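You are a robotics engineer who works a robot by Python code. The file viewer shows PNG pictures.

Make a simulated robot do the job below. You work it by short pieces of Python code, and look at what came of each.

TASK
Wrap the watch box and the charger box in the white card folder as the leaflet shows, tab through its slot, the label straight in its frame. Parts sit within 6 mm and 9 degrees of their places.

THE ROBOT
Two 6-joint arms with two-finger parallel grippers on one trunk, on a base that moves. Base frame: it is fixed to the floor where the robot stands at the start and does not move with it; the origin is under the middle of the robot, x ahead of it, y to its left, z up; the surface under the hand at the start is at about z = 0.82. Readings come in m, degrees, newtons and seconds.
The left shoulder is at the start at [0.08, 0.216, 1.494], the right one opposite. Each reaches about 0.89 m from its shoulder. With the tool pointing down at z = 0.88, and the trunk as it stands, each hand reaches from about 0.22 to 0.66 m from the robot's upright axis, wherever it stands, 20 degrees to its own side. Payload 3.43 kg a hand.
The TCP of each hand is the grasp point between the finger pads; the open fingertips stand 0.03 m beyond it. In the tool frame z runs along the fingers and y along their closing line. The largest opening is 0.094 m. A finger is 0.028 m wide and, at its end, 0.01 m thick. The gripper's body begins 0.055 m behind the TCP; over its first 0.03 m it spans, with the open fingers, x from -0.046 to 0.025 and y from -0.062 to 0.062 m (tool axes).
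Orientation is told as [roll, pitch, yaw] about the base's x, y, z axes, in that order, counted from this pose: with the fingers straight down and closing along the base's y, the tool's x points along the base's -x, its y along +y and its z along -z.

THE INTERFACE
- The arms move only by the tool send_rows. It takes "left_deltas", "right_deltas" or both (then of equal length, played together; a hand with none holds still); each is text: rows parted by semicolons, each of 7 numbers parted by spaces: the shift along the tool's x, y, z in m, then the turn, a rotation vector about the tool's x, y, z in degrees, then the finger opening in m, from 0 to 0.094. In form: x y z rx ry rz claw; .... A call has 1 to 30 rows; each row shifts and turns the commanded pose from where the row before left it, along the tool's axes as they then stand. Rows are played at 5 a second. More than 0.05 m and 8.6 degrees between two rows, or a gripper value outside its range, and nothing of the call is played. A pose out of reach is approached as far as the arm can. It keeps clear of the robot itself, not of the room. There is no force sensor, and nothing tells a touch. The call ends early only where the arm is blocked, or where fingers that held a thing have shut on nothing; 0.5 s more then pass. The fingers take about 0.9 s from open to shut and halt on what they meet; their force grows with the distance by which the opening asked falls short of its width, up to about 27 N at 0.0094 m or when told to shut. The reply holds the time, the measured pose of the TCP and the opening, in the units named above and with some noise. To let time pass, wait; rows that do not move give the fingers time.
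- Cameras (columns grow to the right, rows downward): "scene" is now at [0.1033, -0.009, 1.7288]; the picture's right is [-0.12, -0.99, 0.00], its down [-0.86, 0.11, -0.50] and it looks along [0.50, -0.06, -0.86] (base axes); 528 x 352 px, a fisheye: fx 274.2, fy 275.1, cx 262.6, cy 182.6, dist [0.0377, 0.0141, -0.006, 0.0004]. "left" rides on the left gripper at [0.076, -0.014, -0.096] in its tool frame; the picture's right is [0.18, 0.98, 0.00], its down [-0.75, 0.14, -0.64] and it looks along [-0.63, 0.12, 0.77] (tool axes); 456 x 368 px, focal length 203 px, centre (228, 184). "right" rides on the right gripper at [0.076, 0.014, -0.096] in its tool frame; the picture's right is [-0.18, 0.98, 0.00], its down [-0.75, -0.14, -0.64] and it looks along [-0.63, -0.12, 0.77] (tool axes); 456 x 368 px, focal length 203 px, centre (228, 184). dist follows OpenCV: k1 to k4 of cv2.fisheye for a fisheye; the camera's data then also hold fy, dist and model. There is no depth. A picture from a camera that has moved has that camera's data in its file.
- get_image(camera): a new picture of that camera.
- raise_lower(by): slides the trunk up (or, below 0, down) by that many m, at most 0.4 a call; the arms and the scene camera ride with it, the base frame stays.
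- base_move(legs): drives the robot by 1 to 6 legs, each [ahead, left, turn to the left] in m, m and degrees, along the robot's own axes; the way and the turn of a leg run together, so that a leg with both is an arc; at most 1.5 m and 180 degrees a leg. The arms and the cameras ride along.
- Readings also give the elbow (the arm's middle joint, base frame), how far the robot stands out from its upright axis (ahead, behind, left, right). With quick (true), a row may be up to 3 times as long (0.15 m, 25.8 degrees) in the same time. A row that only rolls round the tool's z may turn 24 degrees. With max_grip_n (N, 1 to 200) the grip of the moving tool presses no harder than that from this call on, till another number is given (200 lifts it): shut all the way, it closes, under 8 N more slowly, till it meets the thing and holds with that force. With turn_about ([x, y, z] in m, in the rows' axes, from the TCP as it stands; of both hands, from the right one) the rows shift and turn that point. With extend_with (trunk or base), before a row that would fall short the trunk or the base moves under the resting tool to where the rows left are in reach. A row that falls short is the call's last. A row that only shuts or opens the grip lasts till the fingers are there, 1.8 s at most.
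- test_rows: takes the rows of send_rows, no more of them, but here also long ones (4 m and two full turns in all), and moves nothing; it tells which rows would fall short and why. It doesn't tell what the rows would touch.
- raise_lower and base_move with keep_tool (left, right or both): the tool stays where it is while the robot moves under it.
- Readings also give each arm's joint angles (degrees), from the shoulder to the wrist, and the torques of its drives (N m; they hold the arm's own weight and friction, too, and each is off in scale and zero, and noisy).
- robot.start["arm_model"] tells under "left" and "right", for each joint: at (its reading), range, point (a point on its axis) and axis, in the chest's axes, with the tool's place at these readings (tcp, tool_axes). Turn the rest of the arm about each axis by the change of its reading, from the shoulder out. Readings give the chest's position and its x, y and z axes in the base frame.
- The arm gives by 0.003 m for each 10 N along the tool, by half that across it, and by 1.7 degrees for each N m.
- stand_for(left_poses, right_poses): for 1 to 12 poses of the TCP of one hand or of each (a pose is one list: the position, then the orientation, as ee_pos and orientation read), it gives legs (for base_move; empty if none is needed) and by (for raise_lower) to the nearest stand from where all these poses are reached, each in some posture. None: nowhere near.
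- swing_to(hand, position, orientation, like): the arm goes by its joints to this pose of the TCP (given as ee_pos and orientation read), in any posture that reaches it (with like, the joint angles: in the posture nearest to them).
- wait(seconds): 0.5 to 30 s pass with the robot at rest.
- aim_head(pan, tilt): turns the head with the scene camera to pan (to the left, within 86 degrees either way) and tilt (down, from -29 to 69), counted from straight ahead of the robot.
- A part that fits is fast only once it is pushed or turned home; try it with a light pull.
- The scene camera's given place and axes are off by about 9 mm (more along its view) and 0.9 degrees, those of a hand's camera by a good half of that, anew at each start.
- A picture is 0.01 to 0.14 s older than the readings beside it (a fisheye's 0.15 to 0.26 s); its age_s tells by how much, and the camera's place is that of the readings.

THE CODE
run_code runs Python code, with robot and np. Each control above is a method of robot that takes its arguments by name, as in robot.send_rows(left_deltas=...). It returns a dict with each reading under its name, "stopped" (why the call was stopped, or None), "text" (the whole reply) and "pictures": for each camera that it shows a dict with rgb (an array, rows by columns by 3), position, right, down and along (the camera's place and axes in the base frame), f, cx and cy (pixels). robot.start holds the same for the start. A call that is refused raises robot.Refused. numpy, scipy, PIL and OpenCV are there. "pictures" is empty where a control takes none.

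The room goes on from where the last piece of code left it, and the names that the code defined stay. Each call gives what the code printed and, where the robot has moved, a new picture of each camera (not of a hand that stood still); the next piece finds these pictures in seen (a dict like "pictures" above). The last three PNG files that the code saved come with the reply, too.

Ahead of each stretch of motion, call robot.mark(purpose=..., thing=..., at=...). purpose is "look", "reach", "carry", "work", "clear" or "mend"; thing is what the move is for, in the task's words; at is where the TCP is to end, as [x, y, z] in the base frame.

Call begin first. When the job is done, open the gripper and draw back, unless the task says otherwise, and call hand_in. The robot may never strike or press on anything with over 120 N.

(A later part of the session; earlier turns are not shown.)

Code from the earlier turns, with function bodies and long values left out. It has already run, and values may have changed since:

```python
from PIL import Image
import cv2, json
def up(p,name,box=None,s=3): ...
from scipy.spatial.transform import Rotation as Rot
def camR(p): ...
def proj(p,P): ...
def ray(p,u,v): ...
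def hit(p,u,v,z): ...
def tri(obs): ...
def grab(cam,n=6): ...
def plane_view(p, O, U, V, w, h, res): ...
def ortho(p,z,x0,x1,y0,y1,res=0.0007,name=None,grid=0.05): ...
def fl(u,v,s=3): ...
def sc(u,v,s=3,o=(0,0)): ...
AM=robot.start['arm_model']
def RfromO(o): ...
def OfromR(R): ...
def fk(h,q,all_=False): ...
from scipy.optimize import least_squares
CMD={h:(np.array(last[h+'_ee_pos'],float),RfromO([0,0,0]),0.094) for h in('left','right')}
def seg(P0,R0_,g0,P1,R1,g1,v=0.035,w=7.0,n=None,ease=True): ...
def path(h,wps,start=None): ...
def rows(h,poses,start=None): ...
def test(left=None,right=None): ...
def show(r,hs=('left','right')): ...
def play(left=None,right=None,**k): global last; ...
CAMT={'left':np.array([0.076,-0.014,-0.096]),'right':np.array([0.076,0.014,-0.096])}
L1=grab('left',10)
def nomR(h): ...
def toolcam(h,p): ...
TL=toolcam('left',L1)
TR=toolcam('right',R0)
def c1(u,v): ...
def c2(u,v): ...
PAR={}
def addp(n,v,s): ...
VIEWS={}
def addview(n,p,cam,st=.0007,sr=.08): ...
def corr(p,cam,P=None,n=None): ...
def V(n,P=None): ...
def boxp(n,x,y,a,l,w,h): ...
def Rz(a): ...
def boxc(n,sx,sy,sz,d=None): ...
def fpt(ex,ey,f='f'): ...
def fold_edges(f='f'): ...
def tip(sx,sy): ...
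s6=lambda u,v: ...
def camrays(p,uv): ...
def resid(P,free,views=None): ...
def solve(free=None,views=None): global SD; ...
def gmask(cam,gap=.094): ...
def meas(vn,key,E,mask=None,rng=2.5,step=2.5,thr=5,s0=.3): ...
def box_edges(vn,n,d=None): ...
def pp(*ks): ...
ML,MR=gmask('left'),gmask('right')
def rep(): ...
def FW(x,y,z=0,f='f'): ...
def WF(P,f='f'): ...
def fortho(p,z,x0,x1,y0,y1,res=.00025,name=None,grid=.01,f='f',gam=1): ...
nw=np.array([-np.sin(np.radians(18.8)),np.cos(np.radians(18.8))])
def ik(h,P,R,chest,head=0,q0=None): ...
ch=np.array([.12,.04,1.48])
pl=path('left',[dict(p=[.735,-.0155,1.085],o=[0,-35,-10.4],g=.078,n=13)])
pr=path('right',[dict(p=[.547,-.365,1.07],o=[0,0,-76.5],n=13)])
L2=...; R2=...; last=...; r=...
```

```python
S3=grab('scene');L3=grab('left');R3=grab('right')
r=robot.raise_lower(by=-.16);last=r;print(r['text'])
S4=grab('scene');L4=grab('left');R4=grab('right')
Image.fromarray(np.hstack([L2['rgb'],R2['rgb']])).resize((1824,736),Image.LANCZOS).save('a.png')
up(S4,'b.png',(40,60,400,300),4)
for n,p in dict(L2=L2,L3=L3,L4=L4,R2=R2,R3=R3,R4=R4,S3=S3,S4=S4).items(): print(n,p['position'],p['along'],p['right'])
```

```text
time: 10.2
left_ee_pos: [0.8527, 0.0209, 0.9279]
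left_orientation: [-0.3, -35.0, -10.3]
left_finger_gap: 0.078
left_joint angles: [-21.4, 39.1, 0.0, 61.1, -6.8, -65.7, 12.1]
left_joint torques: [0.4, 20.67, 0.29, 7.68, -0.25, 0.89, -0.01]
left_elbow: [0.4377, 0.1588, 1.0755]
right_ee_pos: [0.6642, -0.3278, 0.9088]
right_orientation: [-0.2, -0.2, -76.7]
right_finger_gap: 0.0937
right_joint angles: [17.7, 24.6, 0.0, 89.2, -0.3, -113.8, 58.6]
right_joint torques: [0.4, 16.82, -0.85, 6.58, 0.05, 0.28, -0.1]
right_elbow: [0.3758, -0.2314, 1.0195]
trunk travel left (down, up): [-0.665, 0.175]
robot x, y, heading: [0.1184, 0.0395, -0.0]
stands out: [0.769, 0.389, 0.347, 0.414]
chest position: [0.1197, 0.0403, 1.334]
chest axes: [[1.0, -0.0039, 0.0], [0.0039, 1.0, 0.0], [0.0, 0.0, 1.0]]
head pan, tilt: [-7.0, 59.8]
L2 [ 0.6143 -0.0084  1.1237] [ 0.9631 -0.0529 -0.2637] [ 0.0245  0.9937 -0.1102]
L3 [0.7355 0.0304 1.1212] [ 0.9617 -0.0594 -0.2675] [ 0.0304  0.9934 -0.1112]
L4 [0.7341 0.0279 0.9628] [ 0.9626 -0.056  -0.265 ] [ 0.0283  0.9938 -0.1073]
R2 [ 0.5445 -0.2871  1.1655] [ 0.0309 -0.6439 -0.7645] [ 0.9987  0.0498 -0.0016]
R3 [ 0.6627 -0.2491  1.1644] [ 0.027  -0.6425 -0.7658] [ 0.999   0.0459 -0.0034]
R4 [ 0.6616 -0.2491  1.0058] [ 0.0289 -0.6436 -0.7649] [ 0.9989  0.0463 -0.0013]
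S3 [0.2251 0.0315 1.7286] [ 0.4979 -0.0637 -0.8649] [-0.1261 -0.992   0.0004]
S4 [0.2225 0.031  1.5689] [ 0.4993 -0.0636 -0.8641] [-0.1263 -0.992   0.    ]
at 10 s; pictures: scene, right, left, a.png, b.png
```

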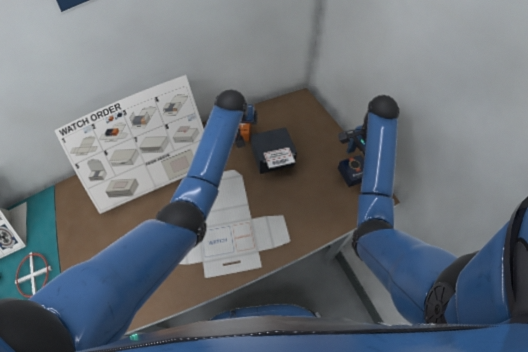

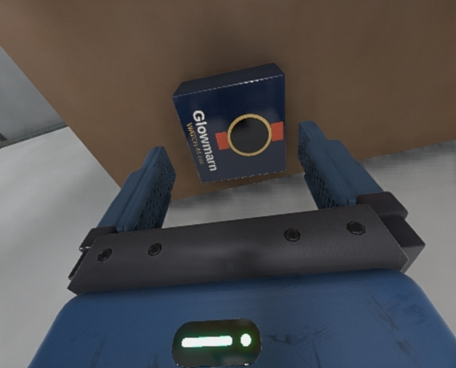

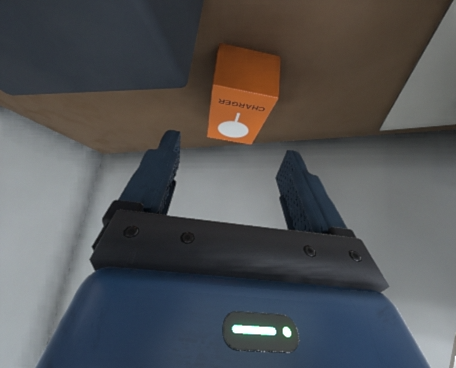

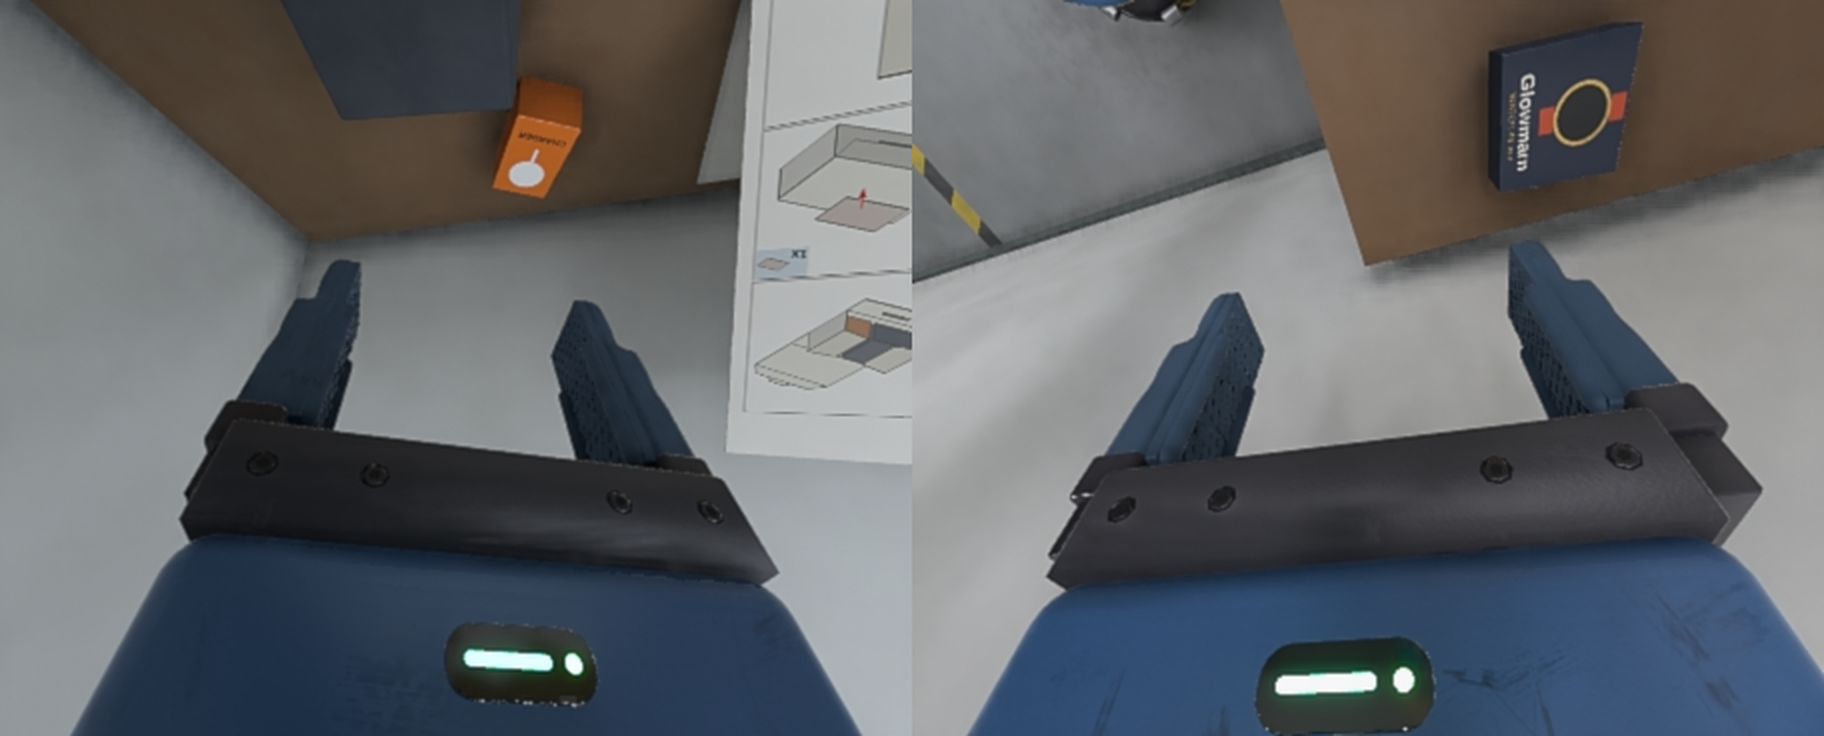

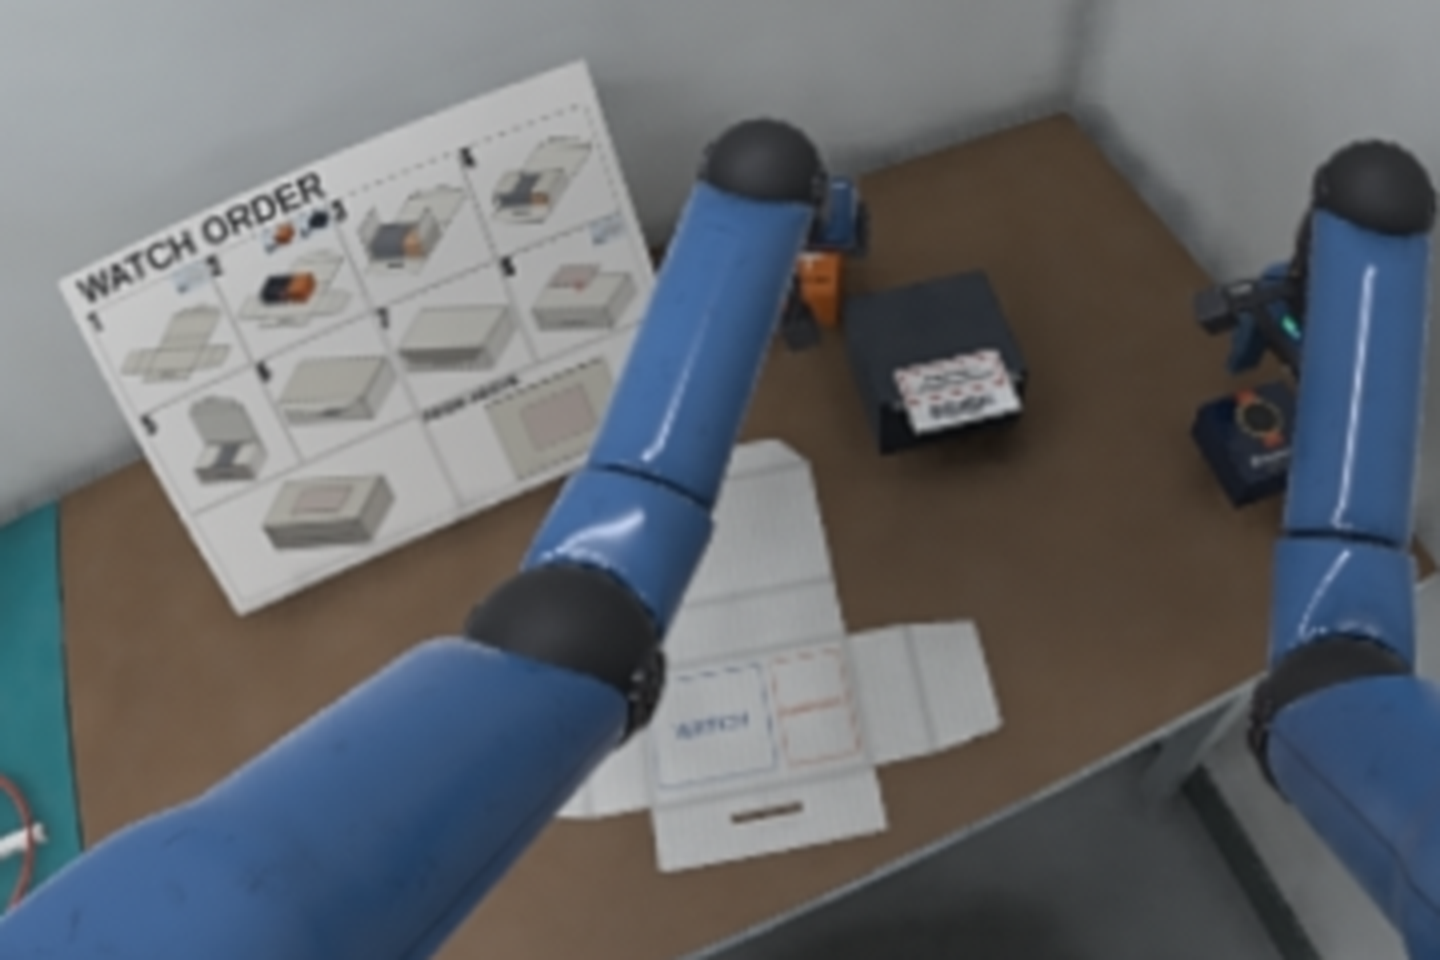

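```python
OLD={'S1','L0','L1','R0','L2','R2'}
addp('od_x',0,.002);addp('od_y',0,.002);addp('od_r',0,np.radians(.2))
def V(n,P=None):
    P=P or PAR;q=corr(*VIEWS[n],P,n)
    if n in OLD:
        R=Rz(P['od_r']);q['position']=R@q['position']+[P['od_x'],P['od_y'],0]
        for k in('right','down','along'): q[k]=R@q[k]
    return q
for n,p in dict(L2=L2,L3=L3,L4=L4,R2=R2,R3=R3,R4=R4,S3=S3,S4=S4).items(): addview(n,p,dict(L='left',R='right',S='scene')[n[0]],.0008 if n[1]!='3' else .0015,.1)
ML78=gmask('left',.078)
def polymask(*polys,s=1,o=(0,0)):
    m=np.ones((352,528),np.uint8)
    for p in polys: cv2.fillPoly(m,[(np.array(p)/s+o).astype(np.int32)],0)
    return m
M4=polymask([(400,960),(680,740),(690,640),(760,430),(400,430)],s=4,o=(40,60));M3=polymask([(150,300),(188,258),(212,240),(212,215),(226,190),(150,190)])
def overlay(p,segs,name=None,box=None,s=4,pts=None,gam=.8):
    im=p['rgb'];box=box or(0,0,im.shape[1],im.shape[0]);im=im[box[1]:box[3],box[0]:box[2]]
    im=cv2.resize((255*(im/255.)**gam).astype(np.uint8),None,fx=s,fy=s,interpolation=cv2.INTER_CUBIC)
    f=lambda uv:(((uv-box[:2])+.5)*s-.5)
    for A,B in segs:
        a,b=(A(PAR),B(PAR)) if callable(A) else (np.array(A),np.array(B))
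        X=a+np.linspace(0,1,8)[:,None]*(b-a);X=X[(X-p['position'])@p['along']>.01]
        if len(X)>1: cv2.polylines(im,[(f(proj(p,X))*16).astype(np.int32)],False,(255,0,255),1,cv2.LINE_AA,4)
    if pts is not None:
        for u in pts: cv2.circle(im,tuple((f(np.array(u))*16).astype(int).tolist()),24,(0,255,0),-1,cv2.LINE_AA,4)
    if name: Image.fromarray(im).save(name)
    return im
for it,rg in enumerate((4,2,1.5)):
    meas('S4','f',fold_edges(),M4);meas('S3','f',fold_edges(),M3)
    for v in('R2','R3','R4'): d1=meas(v,'W',box_edges(v,'W'),MR,rg)
    for v in('L2','L3','L4'): d2=meas(v,'C',box_edges(v,'C'),ML78,rg)
    solve()
rep();pp('od_x','od_y','od_r');pp(*[k for k in PAR if k[:2] in('L4','R4')])
a=overlay(V('R4'),box_edges('R4','W'),None,(150,40,310,200),5,d1);b=overlay(V('L4'),box_edges('L4','C'),None,(160,20,320,180),5,d2)
Image.fromarray(np.hstack([a,b])).save('a.png')
def toolpose(vn):
    p=V(vn);T=V('TL' if VIEWS[vn][1]=='left' else 'TR');R=camR(p)@camR(T).T;return p['position']-R@T['position'],R
def fkw(h,r):
    p,R=fk(h,r[h+'_joint angles']);C=np.array(r['chest axes']).T;return np.array(r['chest position'])+C@p,C@R
for v,h in(('L4','left'),('R4','right')):
    P,R=toolpose(v);print(P,OfromR(R),fkw(h,last)[0],OfromR(fkw(h,last)[1]))
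```

```text
cost 484.3 n 1620
cost 252.2 n 1660
cost 190.2 n 1679
scene_t0=3.3(3.6)  scene_r0=0.94deg  scene_t1=0.0(3.7)  scene_r1=-0.06deg  scene_t2=12.6(2.2)  scene_r2=-0.24deg
left_t0=-3.2(0.6)  left_r0=0.42deg  left_t1=1.0(0.6)  left_r1=0.13deg  left_t2=-9.0(1.1)  left_r2=-0.03deg
right_t0=-1.7(0.5)  right_r0=-0.41deg  right_t1=1.2(0.6)  right_r1=-0.20deg  right_t2=-2.7(1.0)  right_r2=-0.25deg
tw=13.2(0.2)  tz=29.9(0.5)  tg=47.6(0.3)  zt=820.6(1.2)  fx=495.9(1.0)  fy=93.8(0.9)  fa=5.23deg  a=52.3(3.2)  b=77.5(3.7)  sw=44.5(3.7)  sf=50.7(1.9)  swh=50.1(0.2)  sfh=42.1(0.3)  bw=46.8(3.9)  lid=103.8(3.9)  ff=28.7(0.7)  ffh=56.5(0.7)  lh=78.7(0.2)  tab=10.0(5.0)  tbh=20.0(5.0)  tbh2=17.0(5.0)  fw=44.5(3.2)  sl0=15.0(5.0)  sl1=22.0(5.0)  slh=23.0(5.0)  ct=1.5(0.3)  Wx=668.6(0.7)  Wy=-327.2(0.8)  Wa=13.47deg  Wl=78.5(0.4)  Ww=81.1(0.4)  Wh=39.2(0.6)  Cx=888.1(1.5)  Cy=16.9(0.7)  Ca=-10.12deg  Cl=79.5(0.6)  Cw=49.5(0.2)  Ch=38.5(0.3)
od_x=0.2(0.8)  od_y=0.4(1.1)  od_r=-0.09deg
L4_t0=0.1(0.7)  L4_r0=0.02deg  L4_t1=-0.2(0.6)  L4_r1=0.03deg  L4_t2=-0.4(0.7)  L4_r2=-0.00deg  R4_t0=-0.2(0.6)  R4_r0=-0.08deg  R4_t1=-0.1(0.6)  R4_r1=0.01deg  R4_t2=0.2(0.6)  R4_r2=-0.00deg
[0.8516 0.0207 0.9278] [ -0.0692 -35.0883 -10.3037] [0.8519 0.0211 0.9285] [ -0.2829 -35.1441 -10.3106]
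[ 0.6652 -0.3269  0.91  ] [ -0.1165  -0.2697 -76.6949] [ 0.6645 -0.3273  0.9096] [ -0.1336  -0.2415 -76.6443]
at 10 s; pictures: a.png
```

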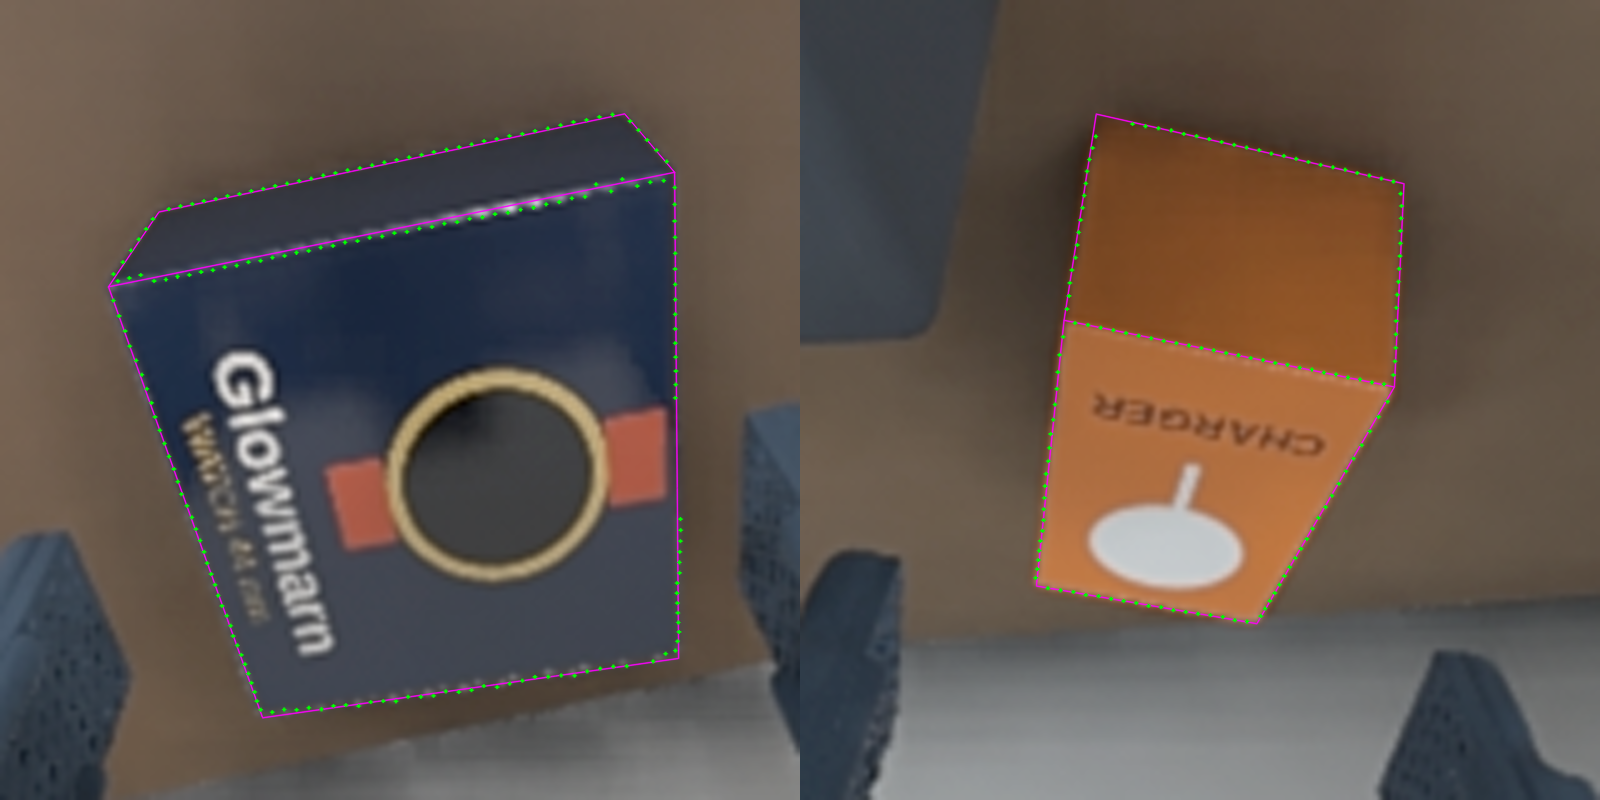

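```python
def est(h,r=None):
    r=r or last;p=robot.get_image(camera=h)['pictures'][h];T=TL if h=='left' else TR
    R3=camR(p)@camR(T).T;P3=np.array(p['position'])-R3@CAMT[h];P1,R1=fkw(h,r);P2,R2=np.array(r[h+'_ee_pos']),RfromO(r[h+'_orientation'])
    return (P1+P2+P3)/3,Rot.from_matrix([R1,R2,R3]).mean().as_matrix(),np.array([P1,P2,P3])
def sync(*hs):
    for h in hs:
        P,R,_=est(h);CMD[h]=(P,R,CMD[h][2])
def errs(*hs):
    for h in hs:
        P,R,A=est(h);print(h,'err fk/read/cam',np.round((A-CMD[h][0])*1000,1).tolist())
sync('left','right');errs('left','right')
ca=np.degrees(PAR['Ca']);wa=np.degrees(PAR['Wa'])
Pc=np.array([PAR['Cx'],PAR['Cy'],.868])+Rz(PAR['Ca'])@[-.011,0,0];Pw=np.array([PAR['Wx'],PAR['Wy'],.866])
robot.mark(purpose='reach',thing='charger box and watch box',at=Pc.tolist())
r=play(path('left',[dict(p=Pc,o=[0,-35,ca],g=.07,n=5)]),path('right',[dict(p=Pw+[0,0,.028],o=[0,0,wa-90],n=2,ease=False),dict(p=Pw,n=3)]))
errs('left','right')
if not r['stopped']:
    L5=grab('left');R5=grab('right')
    r=play(path('left',[dict(g=0,n=1)]),path('right',[dict(g=0,n=1)]),max_grip_n=16)
    errs('left','right');L6=grab('left');R6=grab('right');G6={h:est(h)[:2] for h in CMD}
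```

```text
left err fk/read/cam [[-0.3, 0.3, 0.4], [0.5, 0.1, -0.2], [-0.1, -0.3, -0.2]]
right err fk/read/cam [[-0.2, -0.1, 0.1], [-0.5, -0.5, -0.7], [0.7, 0.6, 0.6]]
left [0.8785 0.0209 0.8667] [ -0.2 -35.  -10.2] gap 0.0716 | err mm [ 1.2  2.  -1.3] deg [-0.16  0.03 -0.2 ]
   q [-20.7  47.8   0.   33.9  -8.  -47.3  14.2] tq [ 0.26 21.59  0.29  7.92 -0.13  0.71 -0.11]
right [ 0.6679 -0.3264  0.8641] [ -0.3  -0.2 -76.7] gap 0.0937 | err mm [-0.7  0.8 -1.9] deg [-0.26  0.25 -0.17]
   q [  17.5   23.3    0.    83.1   -0.3 -106.4   58.9] tq [ 0.41 16.8  -1.12  7.42  0.06  0.14 -0.06]
t 11.6 stopped None chest [0.1202 0.0401 1.334 ]
left err fk/read/cam [[1.6, -0.2, -0.2], [1.2, 2.0, -1.3], [1.4, -0.9, -1.4]]
right err fk/read/cam [[-0.9, 0.6, -0.9], [-0.7, 0.8, -1.9], [0.1, 2.0, -1.4]]
left [0.878  0.021  0.8669] [ -0.2 -35.   -9.7] gap 0.0528 | err mm [ 0.7  2.1 -1.1] deg [-0.16  0.03  0.3 ]
   q [-20.8  47.8   0.   33.7  -8.4 -47.4  15. ] tq [ 0.24 22.05  0.15  7.21 -0.03  0.86 -0.08]
right [ 0.6682 -0.3265  0.8645] [ -0.1   0.1 -76.7] gap 0.0789 | err mm [-0.4  0.7 -1.5] deg [ 0.07  0.12 -0.17]
   q [  17.5   23.5    0.    82.8   -0.2 -106.5   58.9] tq [ 0.72 17.23 -0.59  6.97  0.17  0.3  -0.1 ]
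t 12.9 stopped None chest [0.1197 0.0403 1.334 ]
left err fk/read/cam [[0.2, 0.2, -1.4], [0.7, 2.1, -1.1], [0.5, -0.4, -1.3]]
right err fk/read/cam [[-0.6, 0.9, -0.6], [-0.4, 0.7, -1.5], [0.2, 1.4, -0.1]]
at 13 s; pictures: scene, right, left
```

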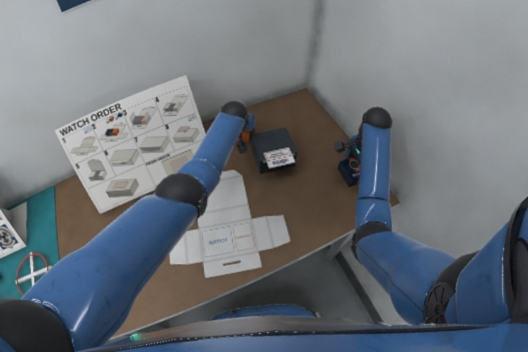

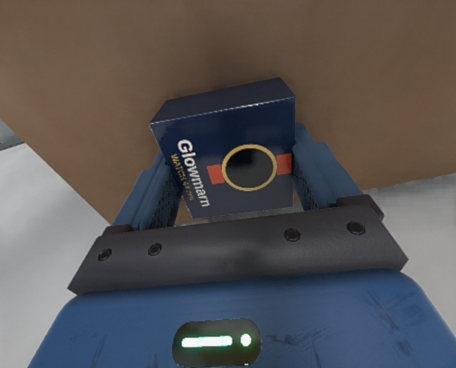

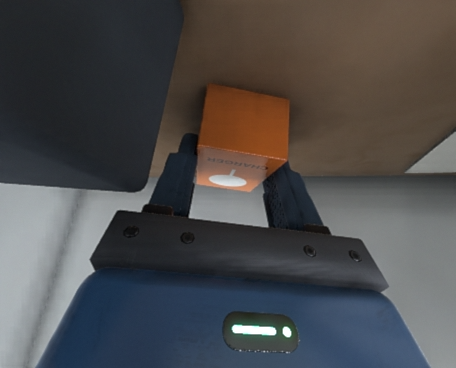

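```python
for n,p in dict(L5=L5,L6=L6,R5=R5,R6=R6).items(): addview(n,p,dict(L='left',R='right')[n[0]],.0008,.1)
def fing(P,R,g):
    S=[]
    for s in(1,-1):
        c=[P+R@[x,s*g/2,z] for x,z in((.013,-.03),(.013,.03),(-.013,.03),(-.013,-.03))];S+=list(zip(c[:-1],c[1:]))
    return S
a=overlay(V('L5'),box_edges('L5','C')+fing(*toolpose('L5'),.0716),None,(140,60,340,230),4,gam=.5);b=overlay(V('L6'),box_edges('L6','C')+fing(*toolpose('L6'),.0528),None,(140,60,340,230),4,gam=.5)
Image.fromarray(np.hstack([a,b])).save('a.png')
a=overlay(V('R5'),box_edges('R5','W')+fing(*toolpose('R5'),.0937),None,(130,60,350,230),4,gam=.5);b=overlay(V('R6'),box_edges('R6','W')+fing(*toolpose('R6'),.0789),None,(130,60,350,230),4,gam=.5)
Image.fromarray(np.hstack([a,b])).save('b.png')
print(last['text'])
```

```text
time: 12.9
left_ee_pos: [0.878, 0.021, 0.8669]
left_orientation: [-0.2, -35.0, -9.7]
left_finger_gap: 0.0528
left_joint angles: [-20.8, 47.8, 0.0, 33.7, -8.4, -47.4, 15.0]
left_joint torques: [0.24, 22.05, 0.15, 7.21, -0.03, 0.86, -0.08]
left_elbow: [0.4738, 0.1511, 1.1185]
right_ee_pos: [0.6682, -0.3265, 0.8645]
right_orientation: [-0.1, 0.1, -76.7]
right_finger_gap: 0.0789
right_joint angles: [17.5, 23.5, 0.0, 82.8, -0.2, -106.5, 58.9]
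right_joint torques: [0.72, 17.23, -0.59, 6.97, 0.17, 0.3, -0.1]
right_elbow: [0.3692, -0.2269, 1.0182]
left joints allow a turn about the tool's z of: [180.0, -150.0]
right joints allow a turn about the tool's z of: [110.0, -230.0]
trunk travel left (down, up): [-0.665, 0.175]
robot x, y, heading: [0.1183, 0.0395, -0.0]
stands out: [0.792, 0.389, 0.347, 0.413]
chest position: [0.1197, 0.0403, 1.334]
chest axes: [[1.0, -0.0039, 0.0], [0.0039, 1.0, 0.0], [0.0, 0.0, 1.0]]
head pan, tilt: [-7.0, 59.8]
at 13 s; pictures: a.png, b.png
```

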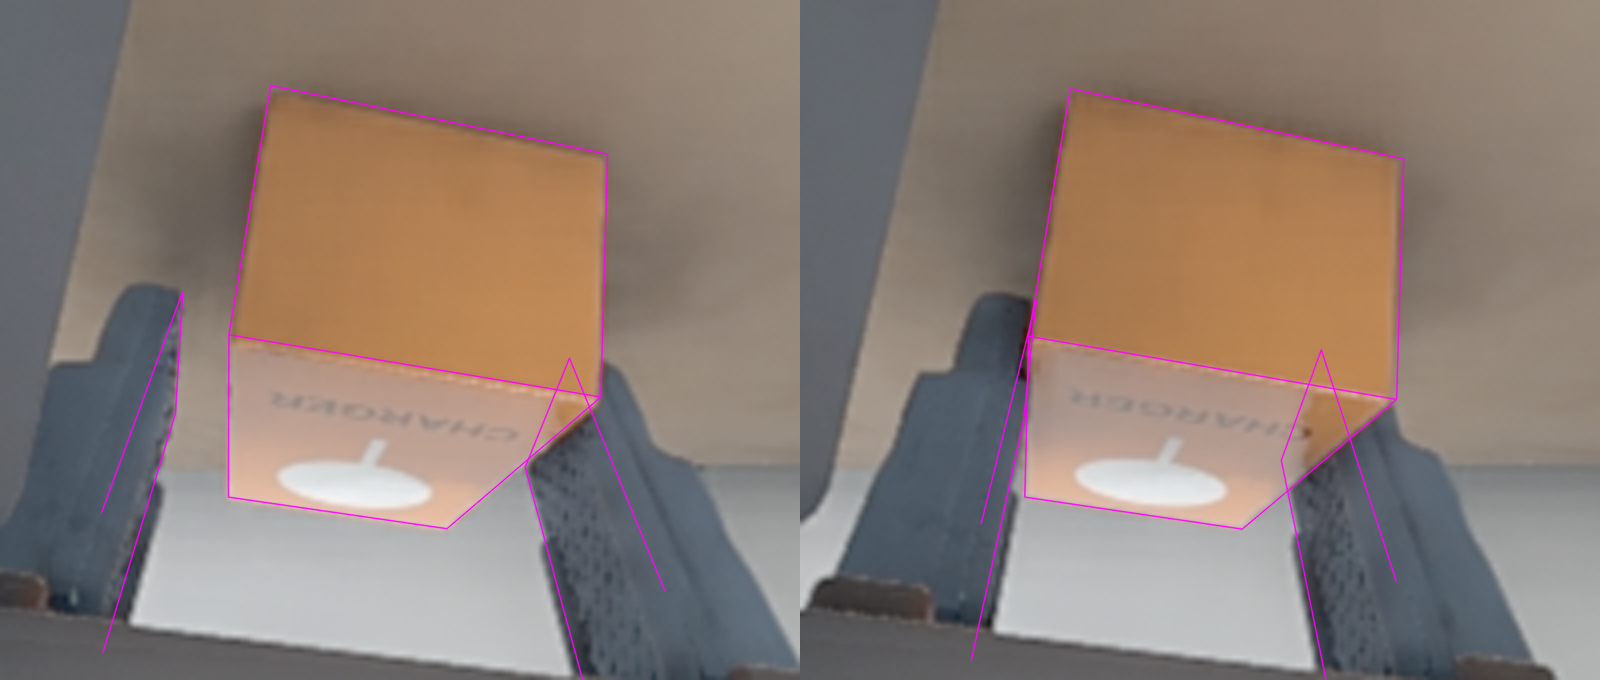

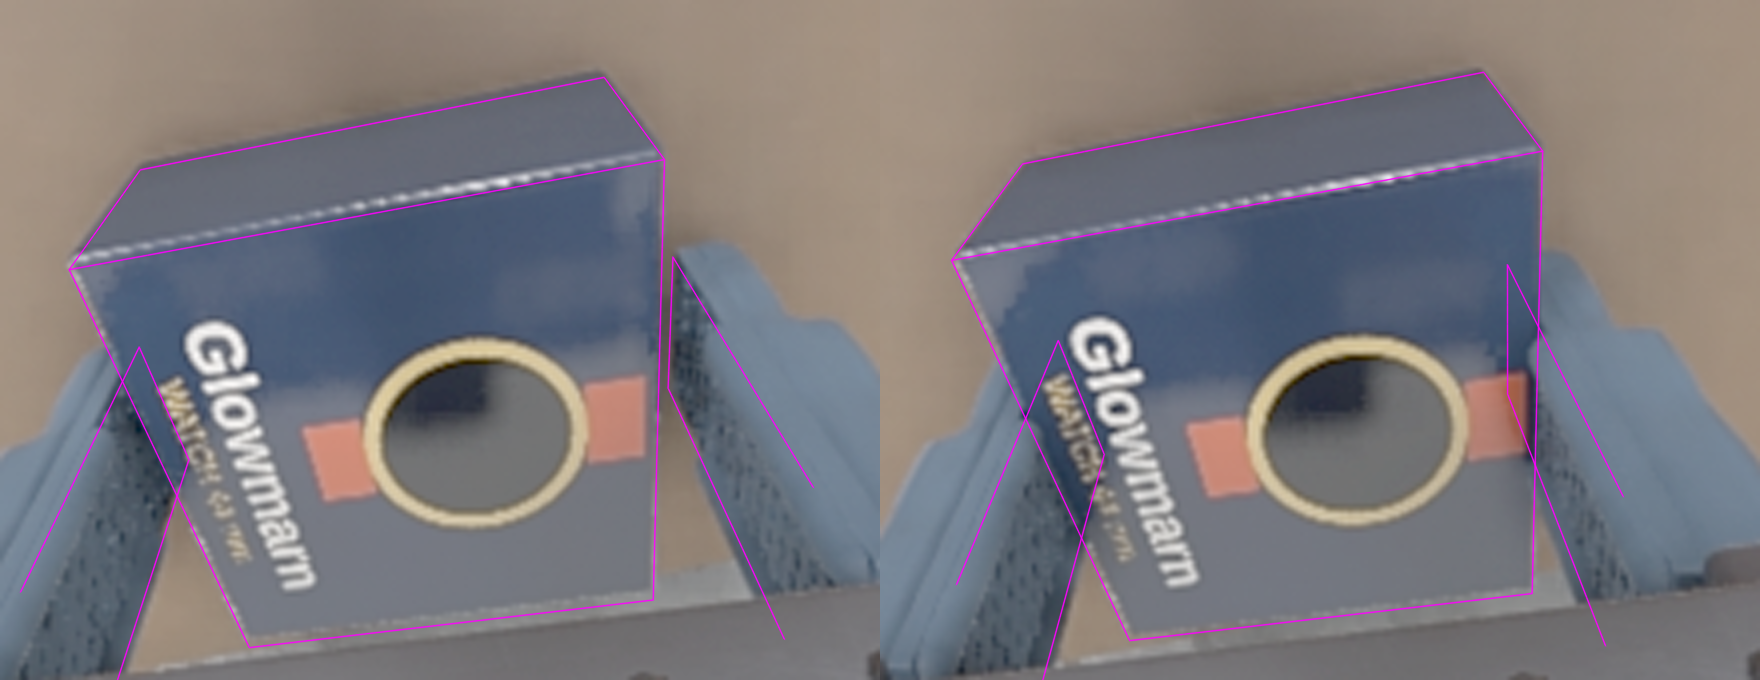

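```python
r=robot.wait(seconds=.5);last=r;show(r);errs('left','right')
```

```text
left [0.878  0.021  0.8669] [ -0.3 -34.9  -9.7] gap 0.053 | err mm [ 0.7  2.1 -1.1] deg [-0.23  0.14  0.25]
   q [-20.8  47.8   0.   33.7  -8.4 -47.4  15. ] tq [ 0.32 21.89  0.21  7.26 -0.14  0.79 -0.04]
right [ 0.6682 -0.3265  0.8645] [ -0.1   0.1 -76.7] gap 0.0789 | err mm [-0.4  0.7 -1.5] deg [ 0.07  0.12 -0.17]
   q [  17.5   23.5    0.    82.8   -0.2 -106.5   58.9] tq [ 0.31 17.12 -0.8   6.78  0.08  0.16 -0.08]
t 13.4 stopped None chest [0.1197 0.0403 1.334 ]
left err fk/read/cam [[0.2, 0.2, -1.4], [0.7, 2.1, -1.1], [0.5, -0.4, -1.3]]
right err fk/read/cam [[-0.6, 0.9, -0.6], [-0.4, 0.7, -1.5], [0.2, 1.4, -0.1]]
at 13 s; pictures: scene
```

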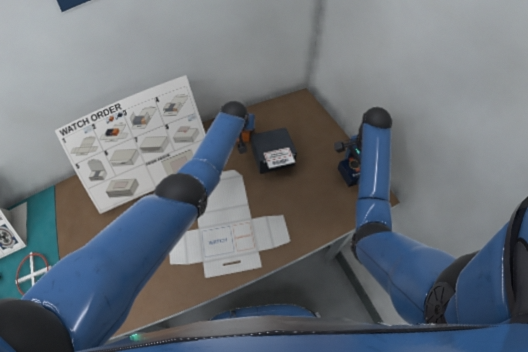

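```python
L6b=grab('left',16)
a=overlay(L6b,[],None,(150,120,230,225),10,gam=.45);b=overlay(L6b,[],None,(245,130,325,235),10,gam=.45)
Image.fromarray(np.hstack([a,b])).save('a.png')
overlay(L6b,[],'b.png',(60,60,400,300),5,gam=.45)
S6=grab('scene',16);overlay(S6,[],'c.png',(205,90,305,180),12,gam=.6)
print(tri([(V('L2'),*sc(513,108,2)),(V('L4'),187,86),(V('L6'),146,191)]),tri([(V('L2'),*sc(340,120,2)),(V('L0'),*fl(1330,450))]))
P,R=toolpose('L6')
for X in([.81,-.009,.891],[.815,-.045,.891]): print(R.T@(np.array(X)-P))
```

```text
(array([ 0.81  , -0.0053,  0.8932]), [array([ 0.2, -0. ]), array([0.5, 0.7]), array([-1.4, -0.9])]) (array([ 0.8276, -0.1238,  0.8938]), [array([ 0., -0.]), array([-0.,  0.])])
[ 0.037  -0.0388 -0.0554]
[ 0.0279 -0.0734 -0.0489]
at 13 s; pictures: a.png, b.png, c.png
```

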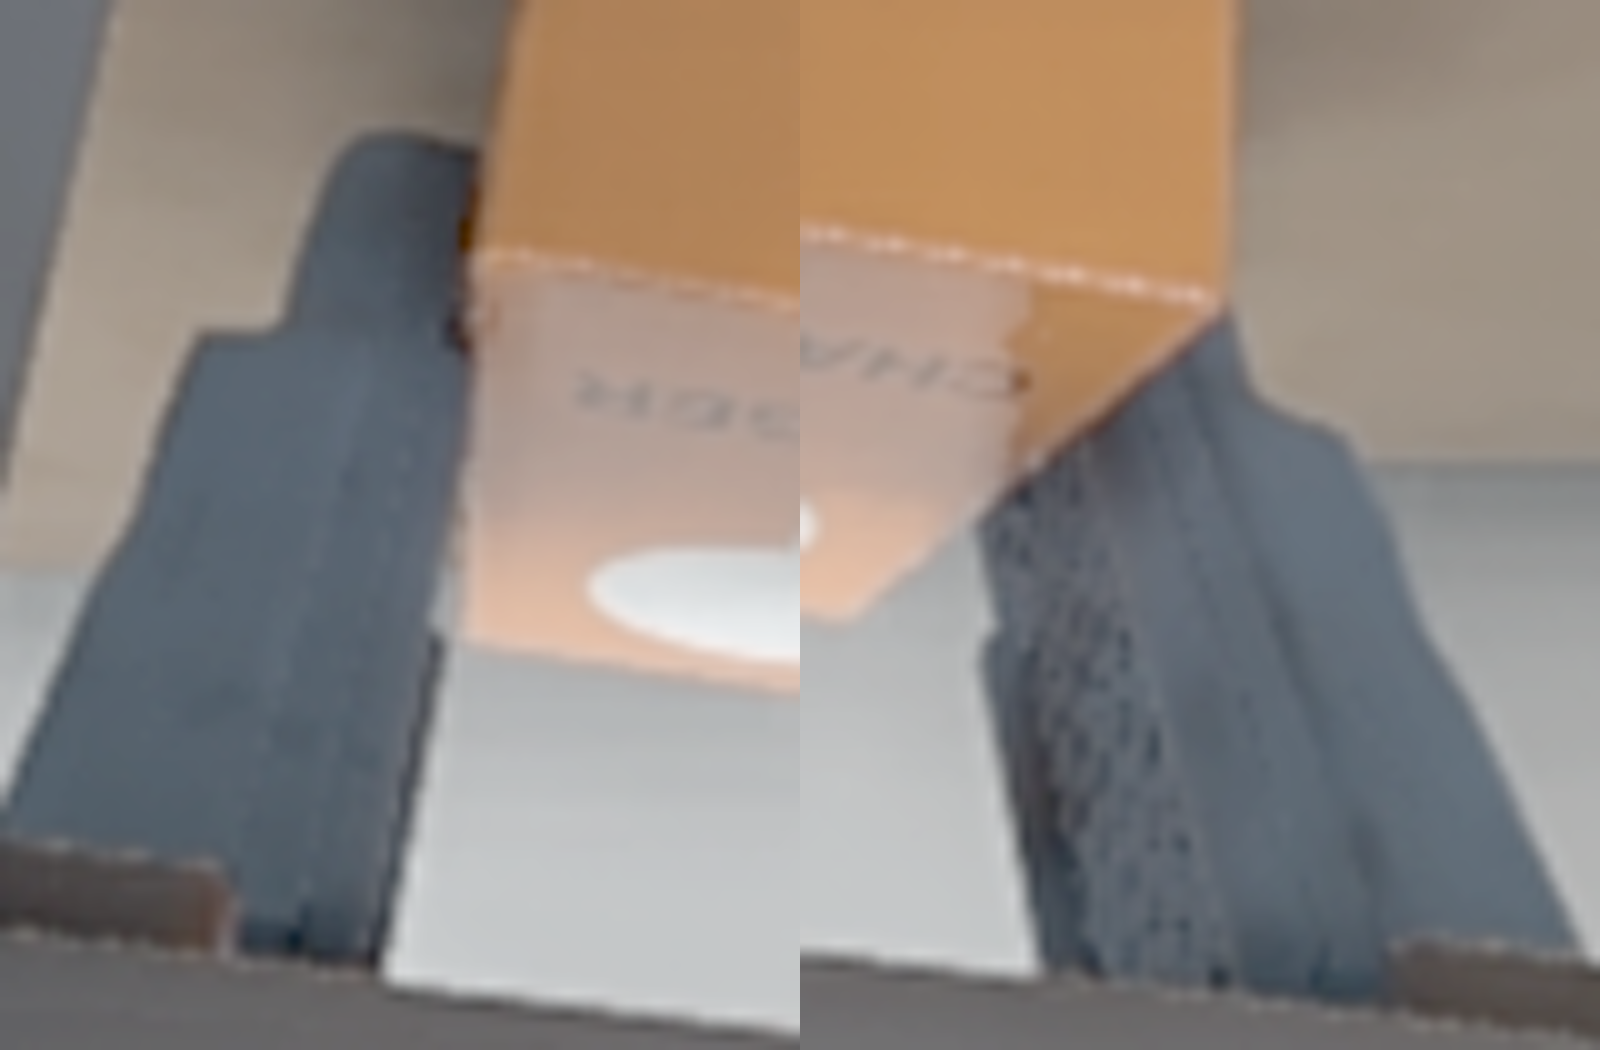

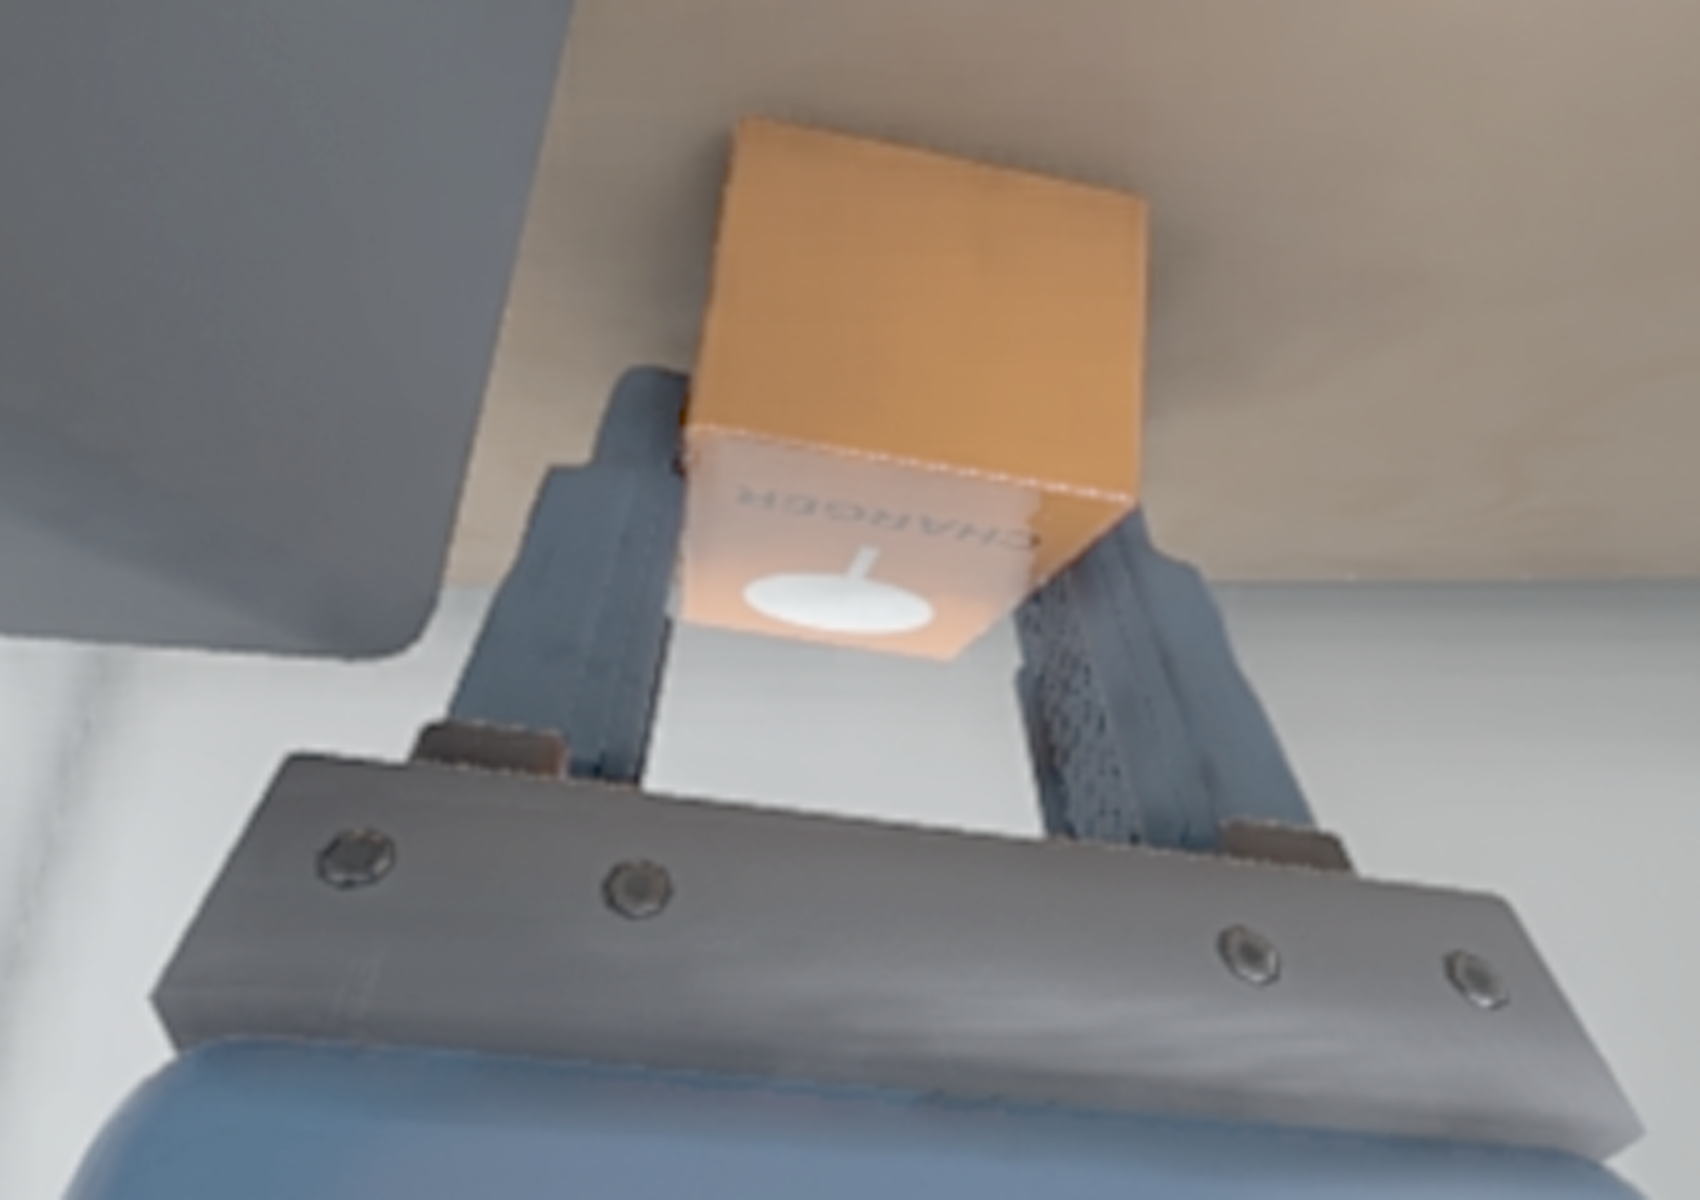

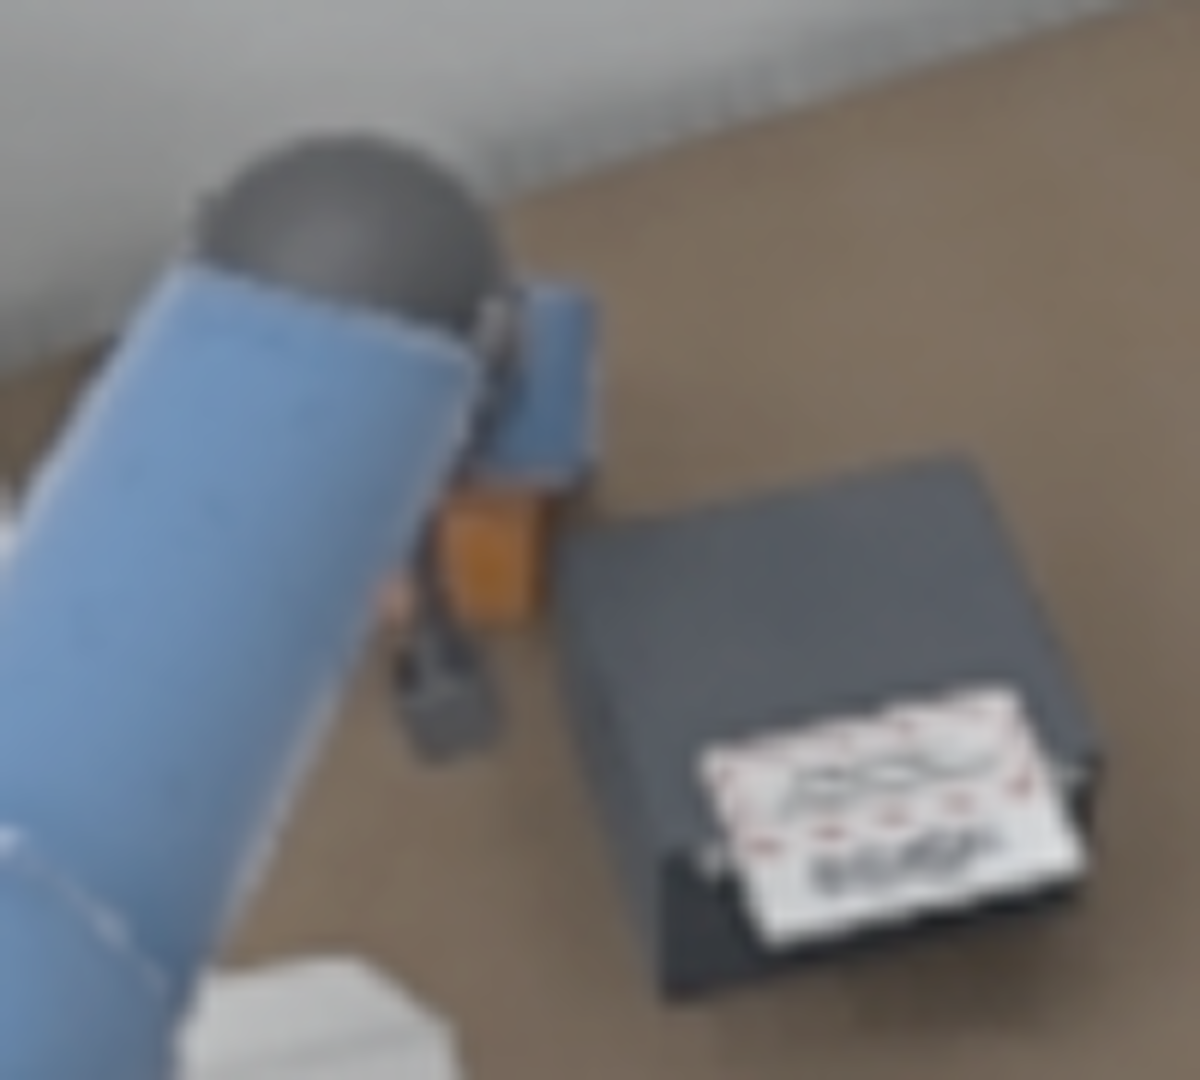

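```python
T=V('TL');ims=[]
for p,g in((L1,.0939),(L3,.078),(L6b,.053)):
    q=dict(T);q['rgb']=(255*(p['rgb']/255.)**.5).astype(np.uint8);row=[]
    for s in(-1,1):
        im=plane_view(q,[0.0135,s*(g/2-.015),0.04],[0,s,0],[0,0,-1],0.04,0.09,0.000125).copy()
        for i in range(40,320,80): cv2.line(im,(i,0),(i,720),(0,200,0),1)
        for i in range(0,720,80): cv2.line(im,(0,i),(320,i),(0,200,0),1)
        row.append(im)
    ims+=row
Image.fromarray(np.hstack(ims)).save('a.png')
T=V('TR');ims=[]
for p,g in((R3,.0937),(R6,.0789)):
    q=dict(T);q['rgb']=(255*(p['rgb']/255.)**.5).astype(np.uint8);row=[]
    for s in(-1,1):
        im=plane_view(q,[0.0135,s*(g/2-.015),0.04],[0,s,0],[0,0,-1],0.04,0.09,0.000125).copy()
        for i in range(40,320,80): cv2.line(im,(i,0),(i,720),(0,200,0),1)
        for i in range(0,720,80): cv2.line(im,(0,i),(320,i),(0,200,0),1)
        row.append(im)
    ims+=row
Image.fromarray(np.hstack(ims)).save('b.png')
```

```text
at 13 s; pictures: a.png, b.png
```

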